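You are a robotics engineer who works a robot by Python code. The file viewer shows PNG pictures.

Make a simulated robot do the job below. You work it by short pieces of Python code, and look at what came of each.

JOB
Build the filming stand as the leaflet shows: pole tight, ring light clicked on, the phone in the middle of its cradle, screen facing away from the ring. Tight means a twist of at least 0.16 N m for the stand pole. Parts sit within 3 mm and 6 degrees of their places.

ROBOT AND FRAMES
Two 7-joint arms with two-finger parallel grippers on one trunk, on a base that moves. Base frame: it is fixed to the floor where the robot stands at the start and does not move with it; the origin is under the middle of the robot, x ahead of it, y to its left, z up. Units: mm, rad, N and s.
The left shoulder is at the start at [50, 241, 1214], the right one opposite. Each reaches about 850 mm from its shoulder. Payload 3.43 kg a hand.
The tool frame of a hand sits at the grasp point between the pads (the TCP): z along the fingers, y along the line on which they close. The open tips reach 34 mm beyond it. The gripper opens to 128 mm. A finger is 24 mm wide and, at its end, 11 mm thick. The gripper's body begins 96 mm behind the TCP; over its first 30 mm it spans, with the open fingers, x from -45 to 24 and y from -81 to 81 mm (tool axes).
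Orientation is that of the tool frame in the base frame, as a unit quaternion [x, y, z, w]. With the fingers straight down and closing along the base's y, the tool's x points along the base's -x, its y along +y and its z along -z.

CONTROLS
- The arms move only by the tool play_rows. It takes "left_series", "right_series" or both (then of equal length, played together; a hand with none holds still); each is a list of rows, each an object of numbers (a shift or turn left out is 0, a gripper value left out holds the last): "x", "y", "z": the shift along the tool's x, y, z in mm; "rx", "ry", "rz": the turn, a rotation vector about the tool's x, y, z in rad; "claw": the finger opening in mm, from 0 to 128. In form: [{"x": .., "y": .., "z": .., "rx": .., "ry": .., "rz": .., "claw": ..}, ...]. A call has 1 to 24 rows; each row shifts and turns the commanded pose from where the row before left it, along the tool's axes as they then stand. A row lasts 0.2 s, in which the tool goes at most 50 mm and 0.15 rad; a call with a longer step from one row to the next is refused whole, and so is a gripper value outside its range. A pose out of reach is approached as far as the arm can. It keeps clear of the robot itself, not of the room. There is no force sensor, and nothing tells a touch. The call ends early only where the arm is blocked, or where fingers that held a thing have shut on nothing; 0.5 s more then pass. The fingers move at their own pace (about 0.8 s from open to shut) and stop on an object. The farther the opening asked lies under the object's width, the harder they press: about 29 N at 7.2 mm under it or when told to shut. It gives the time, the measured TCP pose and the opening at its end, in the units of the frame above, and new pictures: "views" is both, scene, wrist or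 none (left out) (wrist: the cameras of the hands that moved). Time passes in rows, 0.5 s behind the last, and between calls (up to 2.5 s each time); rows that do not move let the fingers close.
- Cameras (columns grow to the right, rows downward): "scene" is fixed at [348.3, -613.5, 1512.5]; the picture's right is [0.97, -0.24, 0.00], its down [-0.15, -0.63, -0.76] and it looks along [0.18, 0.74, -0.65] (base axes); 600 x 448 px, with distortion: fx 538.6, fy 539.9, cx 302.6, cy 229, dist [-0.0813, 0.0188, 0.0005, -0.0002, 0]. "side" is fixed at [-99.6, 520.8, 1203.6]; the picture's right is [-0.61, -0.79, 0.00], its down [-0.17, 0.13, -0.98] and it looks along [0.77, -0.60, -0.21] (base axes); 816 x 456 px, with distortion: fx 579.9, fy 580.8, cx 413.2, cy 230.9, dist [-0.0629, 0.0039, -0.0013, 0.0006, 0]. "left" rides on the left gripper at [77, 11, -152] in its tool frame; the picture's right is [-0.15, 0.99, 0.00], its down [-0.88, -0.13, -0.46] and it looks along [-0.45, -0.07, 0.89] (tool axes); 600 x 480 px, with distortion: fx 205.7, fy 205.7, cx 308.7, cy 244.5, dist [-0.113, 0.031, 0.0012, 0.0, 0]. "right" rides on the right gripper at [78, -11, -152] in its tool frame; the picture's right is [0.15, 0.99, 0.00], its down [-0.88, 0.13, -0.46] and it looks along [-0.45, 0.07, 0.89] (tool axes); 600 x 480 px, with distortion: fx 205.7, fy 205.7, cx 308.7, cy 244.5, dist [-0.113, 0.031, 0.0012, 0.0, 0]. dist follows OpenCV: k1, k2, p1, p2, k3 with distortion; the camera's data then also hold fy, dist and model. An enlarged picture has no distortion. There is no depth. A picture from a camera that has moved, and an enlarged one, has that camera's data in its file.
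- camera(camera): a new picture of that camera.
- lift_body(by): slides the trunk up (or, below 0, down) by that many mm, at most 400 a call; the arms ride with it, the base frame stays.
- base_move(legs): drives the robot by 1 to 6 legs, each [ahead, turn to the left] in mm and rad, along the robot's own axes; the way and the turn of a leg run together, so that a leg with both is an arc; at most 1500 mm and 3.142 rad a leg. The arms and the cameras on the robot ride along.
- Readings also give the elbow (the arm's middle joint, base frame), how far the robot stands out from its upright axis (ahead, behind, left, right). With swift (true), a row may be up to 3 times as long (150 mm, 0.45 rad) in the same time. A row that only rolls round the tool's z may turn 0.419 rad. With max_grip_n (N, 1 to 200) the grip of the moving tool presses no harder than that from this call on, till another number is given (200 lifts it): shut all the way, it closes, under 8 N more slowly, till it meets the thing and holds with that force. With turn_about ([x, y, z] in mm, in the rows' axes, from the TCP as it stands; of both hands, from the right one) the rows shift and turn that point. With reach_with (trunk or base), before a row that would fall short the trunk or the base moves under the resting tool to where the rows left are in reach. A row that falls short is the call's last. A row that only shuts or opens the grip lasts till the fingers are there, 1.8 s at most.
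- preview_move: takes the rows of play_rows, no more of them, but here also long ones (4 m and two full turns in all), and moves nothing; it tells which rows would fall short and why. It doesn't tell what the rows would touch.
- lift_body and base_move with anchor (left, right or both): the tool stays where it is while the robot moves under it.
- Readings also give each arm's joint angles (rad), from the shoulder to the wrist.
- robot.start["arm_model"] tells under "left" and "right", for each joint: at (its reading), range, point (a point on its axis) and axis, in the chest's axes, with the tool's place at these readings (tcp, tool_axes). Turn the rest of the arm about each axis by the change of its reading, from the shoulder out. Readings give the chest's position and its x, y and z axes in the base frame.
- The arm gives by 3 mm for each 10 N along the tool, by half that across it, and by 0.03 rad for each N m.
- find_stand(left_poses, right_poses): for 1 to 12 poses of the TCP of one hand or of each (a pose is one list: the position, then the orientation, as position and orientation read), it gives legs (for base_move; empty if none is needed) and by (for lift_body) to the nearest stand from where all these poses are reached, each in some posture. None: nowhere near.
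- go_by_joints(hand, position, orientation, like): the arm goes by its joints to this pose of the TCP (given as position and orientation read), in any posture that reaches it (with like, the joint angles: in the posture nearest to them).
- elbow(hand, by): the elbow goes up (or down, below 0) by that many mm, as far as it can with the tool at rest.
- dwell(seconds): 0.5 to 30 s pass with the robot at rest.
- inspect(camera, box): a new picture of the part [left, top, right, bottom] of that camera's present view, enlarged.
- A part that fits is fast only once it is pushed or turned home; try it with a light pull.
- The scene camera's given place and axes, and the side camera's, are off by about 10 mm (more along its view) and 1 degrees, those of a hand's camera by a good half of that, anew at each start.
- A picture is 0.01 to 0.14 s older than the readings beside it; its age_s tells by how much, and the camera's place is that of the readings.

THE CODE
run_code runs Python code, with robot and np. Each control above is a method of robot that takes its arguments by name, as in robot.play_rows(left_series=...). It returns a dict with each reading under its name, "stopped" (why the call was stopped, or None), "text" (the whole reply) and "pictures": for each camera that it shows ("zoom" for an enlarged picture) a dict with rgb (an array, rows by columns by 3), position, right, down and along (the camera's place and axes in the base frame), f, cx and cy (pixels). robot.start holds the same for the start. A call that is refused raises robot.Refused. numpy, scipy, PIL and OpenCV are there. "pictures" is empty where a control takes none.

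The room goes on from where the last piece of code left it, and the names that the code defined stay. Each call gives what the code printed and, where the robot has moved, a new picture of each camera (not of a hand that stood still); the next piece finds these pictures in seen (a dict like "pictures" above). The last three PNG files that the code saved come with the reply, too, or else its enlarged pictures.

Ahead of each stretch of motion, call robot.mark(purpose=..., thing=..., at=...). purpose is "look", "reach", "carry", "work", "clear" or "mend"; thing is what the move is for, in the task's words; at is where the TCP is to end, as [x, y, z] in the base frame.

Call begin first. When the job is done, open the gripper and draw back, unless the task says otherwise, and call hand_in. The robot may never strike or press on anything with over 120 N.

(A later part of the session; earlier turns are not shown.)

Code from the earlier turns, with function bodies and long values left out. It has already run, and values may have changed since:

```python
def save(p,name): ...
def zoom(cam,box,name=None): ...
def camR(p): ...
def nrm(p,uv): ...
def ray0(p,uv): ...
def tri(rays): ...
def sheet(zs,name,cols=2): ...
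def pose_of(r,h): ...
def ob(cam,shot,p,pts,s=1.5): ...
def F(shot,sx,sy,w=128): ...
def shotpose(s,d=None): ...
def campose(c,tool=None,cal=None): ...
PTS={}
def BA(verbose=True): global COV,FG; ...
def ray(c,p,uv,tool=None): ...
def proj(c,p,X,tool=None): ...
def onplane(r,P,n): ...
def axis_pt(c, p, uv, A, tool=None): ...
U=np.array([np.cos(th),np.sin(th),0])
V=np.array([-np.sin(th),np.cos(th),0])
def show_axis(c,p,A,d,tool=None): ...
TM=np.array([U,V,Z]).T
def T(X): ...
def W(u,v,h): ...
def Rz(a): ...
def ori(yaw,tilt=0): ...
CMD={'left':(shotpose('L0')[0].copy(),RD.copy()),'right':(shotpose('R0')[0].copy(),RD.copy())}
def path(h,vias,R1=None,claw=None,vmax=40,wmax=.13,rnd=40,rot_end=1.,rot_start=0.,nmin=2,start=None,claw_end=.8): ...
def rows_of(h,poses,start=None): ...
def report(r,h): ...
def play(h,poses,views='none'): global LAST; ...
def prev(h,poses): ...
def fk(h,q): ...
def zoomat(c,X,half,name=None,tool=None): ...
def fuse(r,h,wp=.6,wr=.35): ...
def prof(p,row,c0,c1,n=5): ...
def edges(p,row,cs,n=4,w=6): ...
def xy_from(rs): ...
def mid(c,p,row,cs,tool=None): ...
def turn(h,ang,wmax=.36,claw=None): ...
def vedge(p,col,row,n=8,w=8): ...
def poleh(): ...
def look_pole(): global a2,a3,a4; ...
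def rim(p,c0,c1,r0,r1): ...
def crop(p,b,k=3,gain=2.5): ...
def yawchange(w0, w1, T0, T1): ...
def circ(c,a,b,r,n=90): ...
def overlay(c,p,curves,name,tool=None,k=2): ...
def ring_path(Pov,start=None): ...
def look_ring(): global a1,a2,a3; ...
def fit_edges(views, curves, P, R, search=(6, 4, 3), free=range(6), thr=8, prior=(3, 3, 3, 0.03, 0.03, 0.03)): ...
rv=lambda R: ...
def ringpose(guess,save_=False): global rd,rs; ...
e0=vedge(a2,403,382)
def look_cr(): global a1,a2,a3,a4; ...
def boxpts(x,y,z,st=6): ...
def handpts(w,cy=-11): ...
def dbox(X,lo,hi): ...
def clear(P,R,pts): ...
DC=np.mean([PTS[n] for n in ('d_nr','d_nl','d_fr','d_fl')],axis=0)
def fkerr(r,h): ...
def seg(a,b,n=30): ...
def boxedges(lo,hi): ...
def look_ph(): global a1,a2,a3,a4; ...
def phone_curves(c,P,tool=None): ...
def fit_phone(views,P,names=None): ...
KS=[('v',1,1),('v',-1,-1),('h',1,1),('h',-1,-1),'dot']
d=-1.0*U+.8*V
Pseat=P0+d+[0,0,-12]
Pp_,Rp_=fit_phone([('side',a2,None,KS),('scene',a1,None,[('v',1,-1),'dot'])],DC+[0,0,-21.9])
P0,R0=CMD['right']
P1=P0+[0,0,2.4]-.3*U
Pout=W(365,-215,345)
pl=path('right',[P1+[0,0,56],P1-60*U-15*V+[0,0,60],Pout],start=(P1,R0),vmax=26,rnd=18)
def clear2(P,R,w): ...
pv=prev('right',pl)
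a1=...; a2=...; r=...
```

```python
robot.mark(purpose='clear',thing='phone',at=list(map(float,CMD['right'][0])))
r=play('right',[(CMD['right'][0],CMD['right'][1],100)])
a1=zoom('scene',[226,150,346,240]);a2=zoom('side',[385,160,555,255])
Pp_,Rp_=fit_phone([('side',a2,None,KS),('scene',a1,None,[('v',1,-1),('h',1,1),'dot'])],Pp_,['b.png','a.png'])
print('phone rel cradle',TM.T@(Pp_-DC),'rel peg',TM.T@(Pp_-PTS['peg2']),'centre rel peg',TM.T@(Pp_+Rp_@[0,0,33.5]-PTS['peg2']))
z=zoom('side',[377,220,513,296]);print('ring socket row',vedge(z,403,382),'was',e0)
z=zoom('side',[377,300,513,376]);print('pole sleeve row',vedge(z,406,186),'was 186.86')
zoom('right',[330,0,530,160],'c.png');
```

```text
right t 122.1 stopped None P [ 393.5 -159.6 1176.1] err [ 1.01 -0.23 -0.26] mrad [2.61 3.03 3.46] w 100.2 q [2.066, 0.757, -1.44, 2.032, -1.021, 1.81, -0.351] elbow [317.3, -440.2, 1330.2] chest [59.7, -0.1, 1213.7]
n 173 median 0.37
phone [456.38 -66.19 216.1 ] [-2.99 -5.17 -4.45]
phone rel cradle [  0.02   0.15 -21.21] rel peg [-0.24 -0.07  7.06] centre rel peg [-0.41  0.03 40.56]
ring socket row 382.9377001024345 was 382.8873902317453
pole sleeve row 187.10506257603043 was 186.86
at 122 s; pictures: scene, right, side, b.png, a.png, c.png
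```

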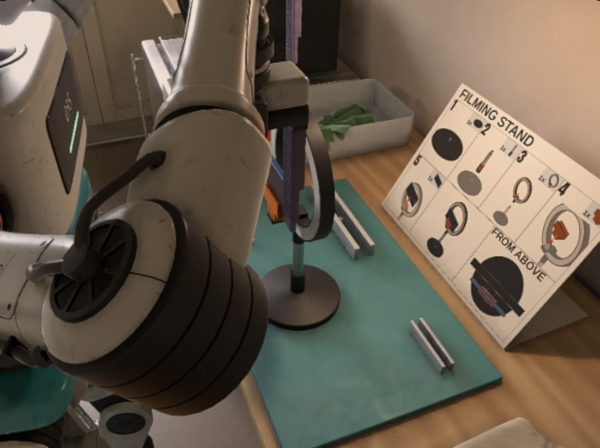

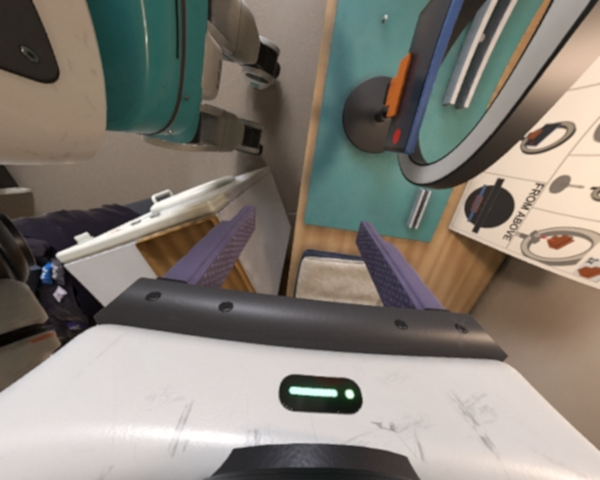

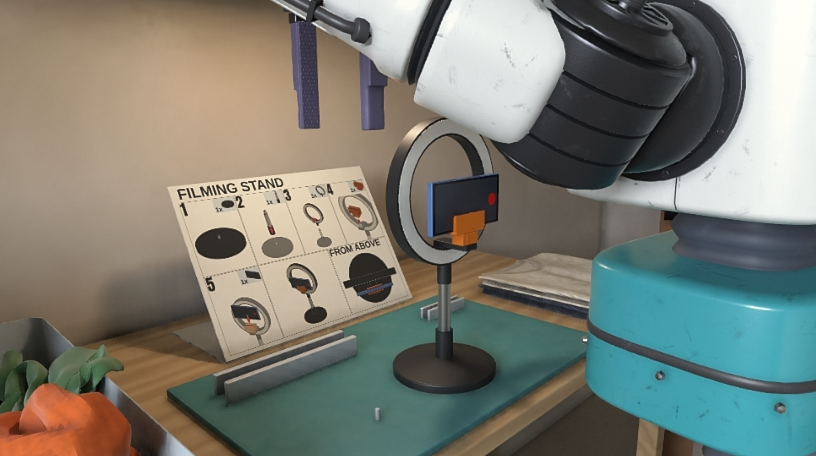

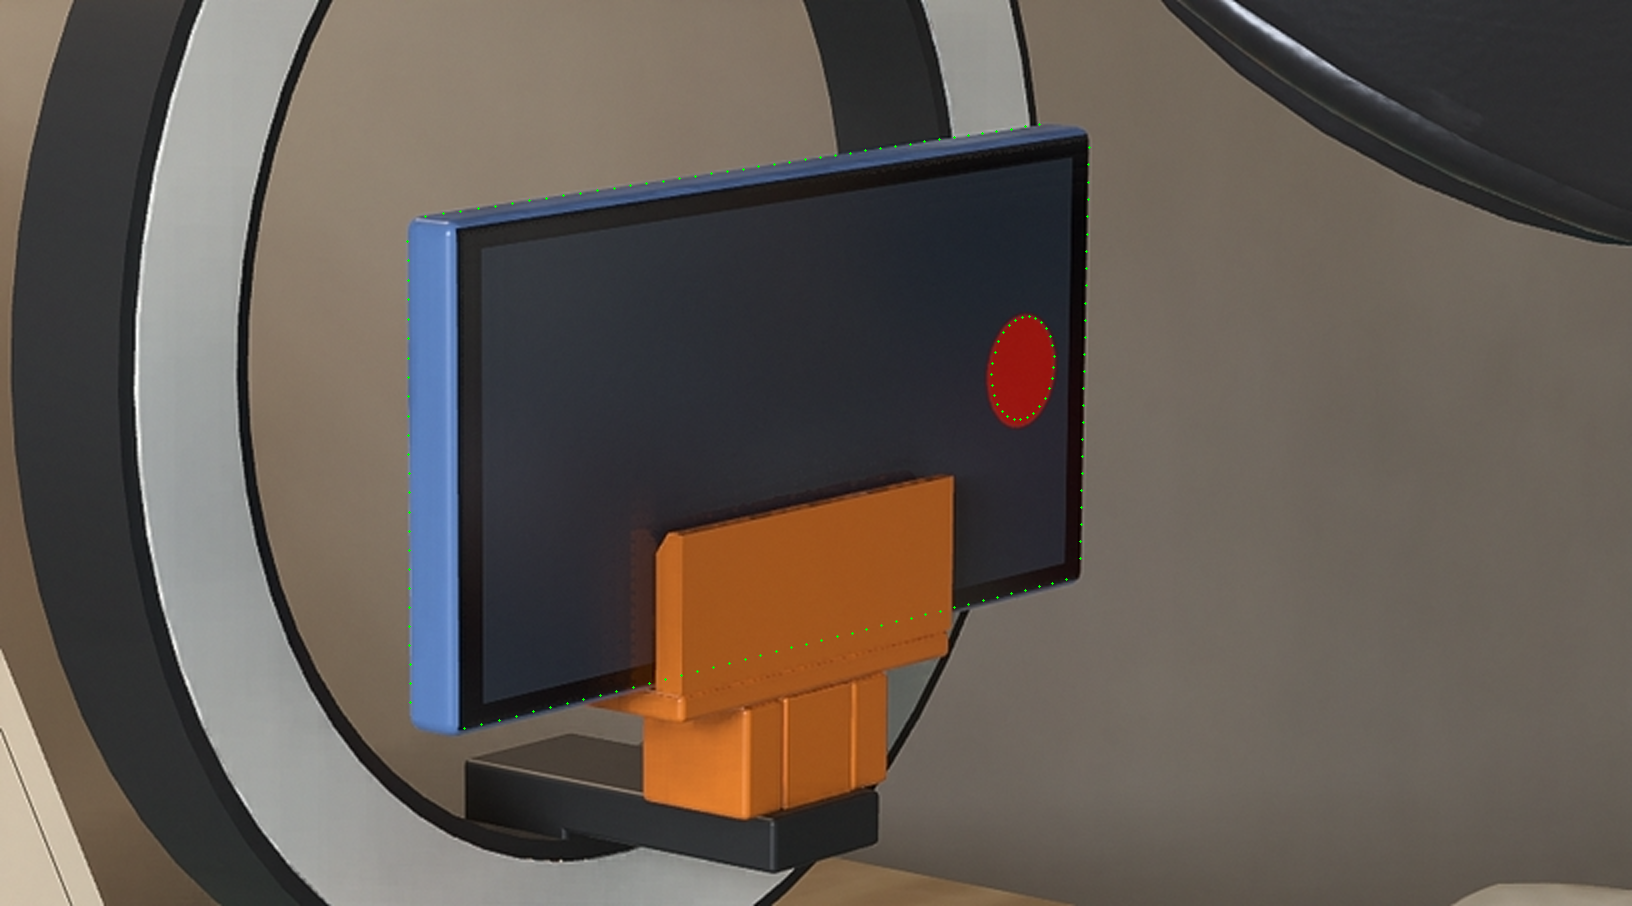

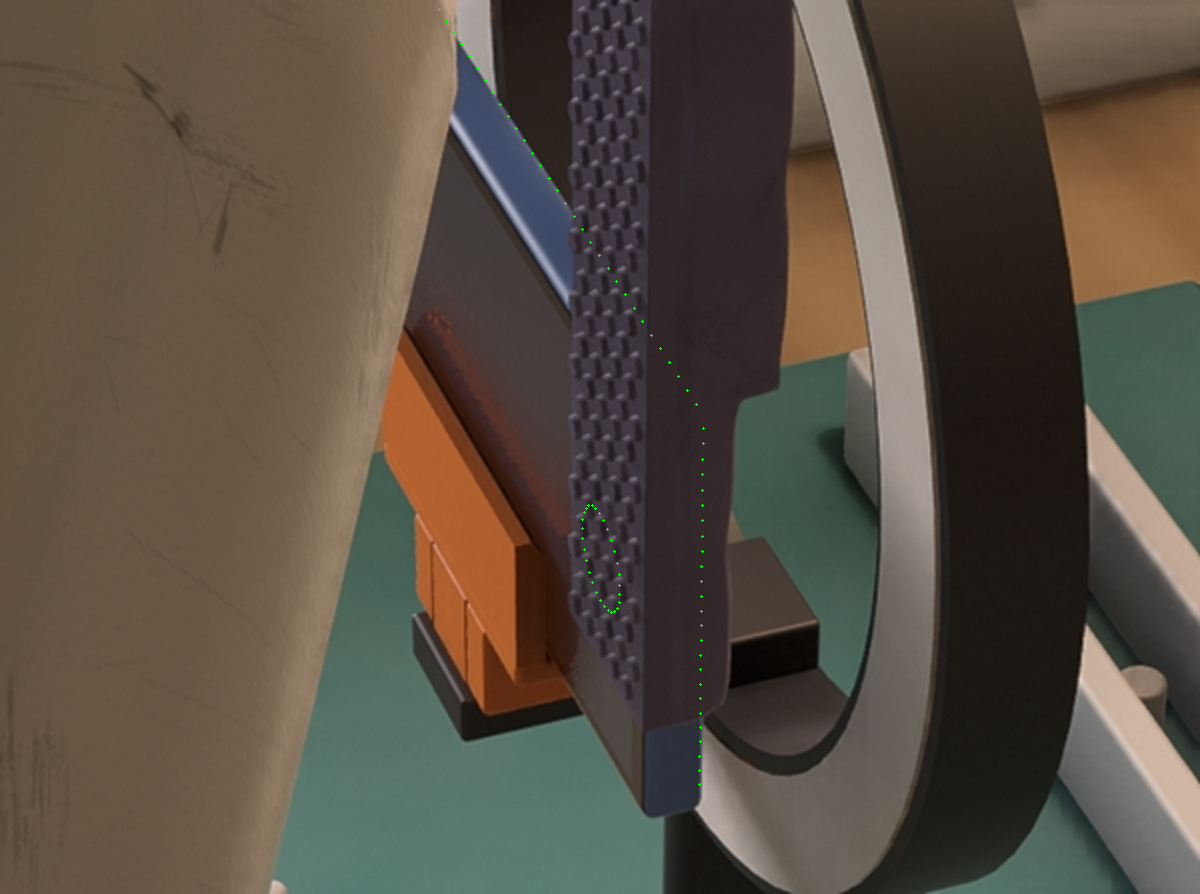

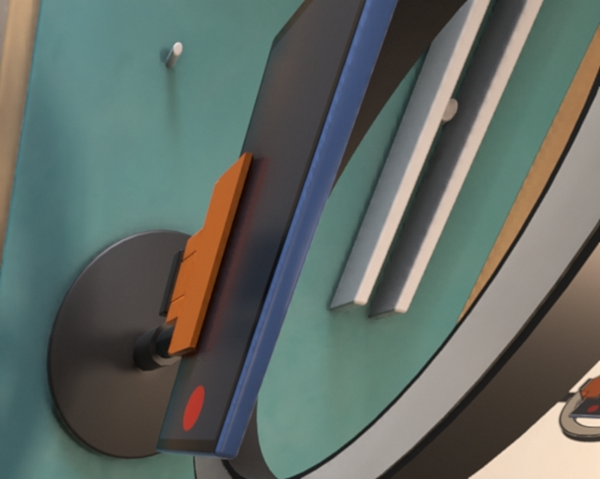

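Request:
hand_in()

```text
Handed in.
```

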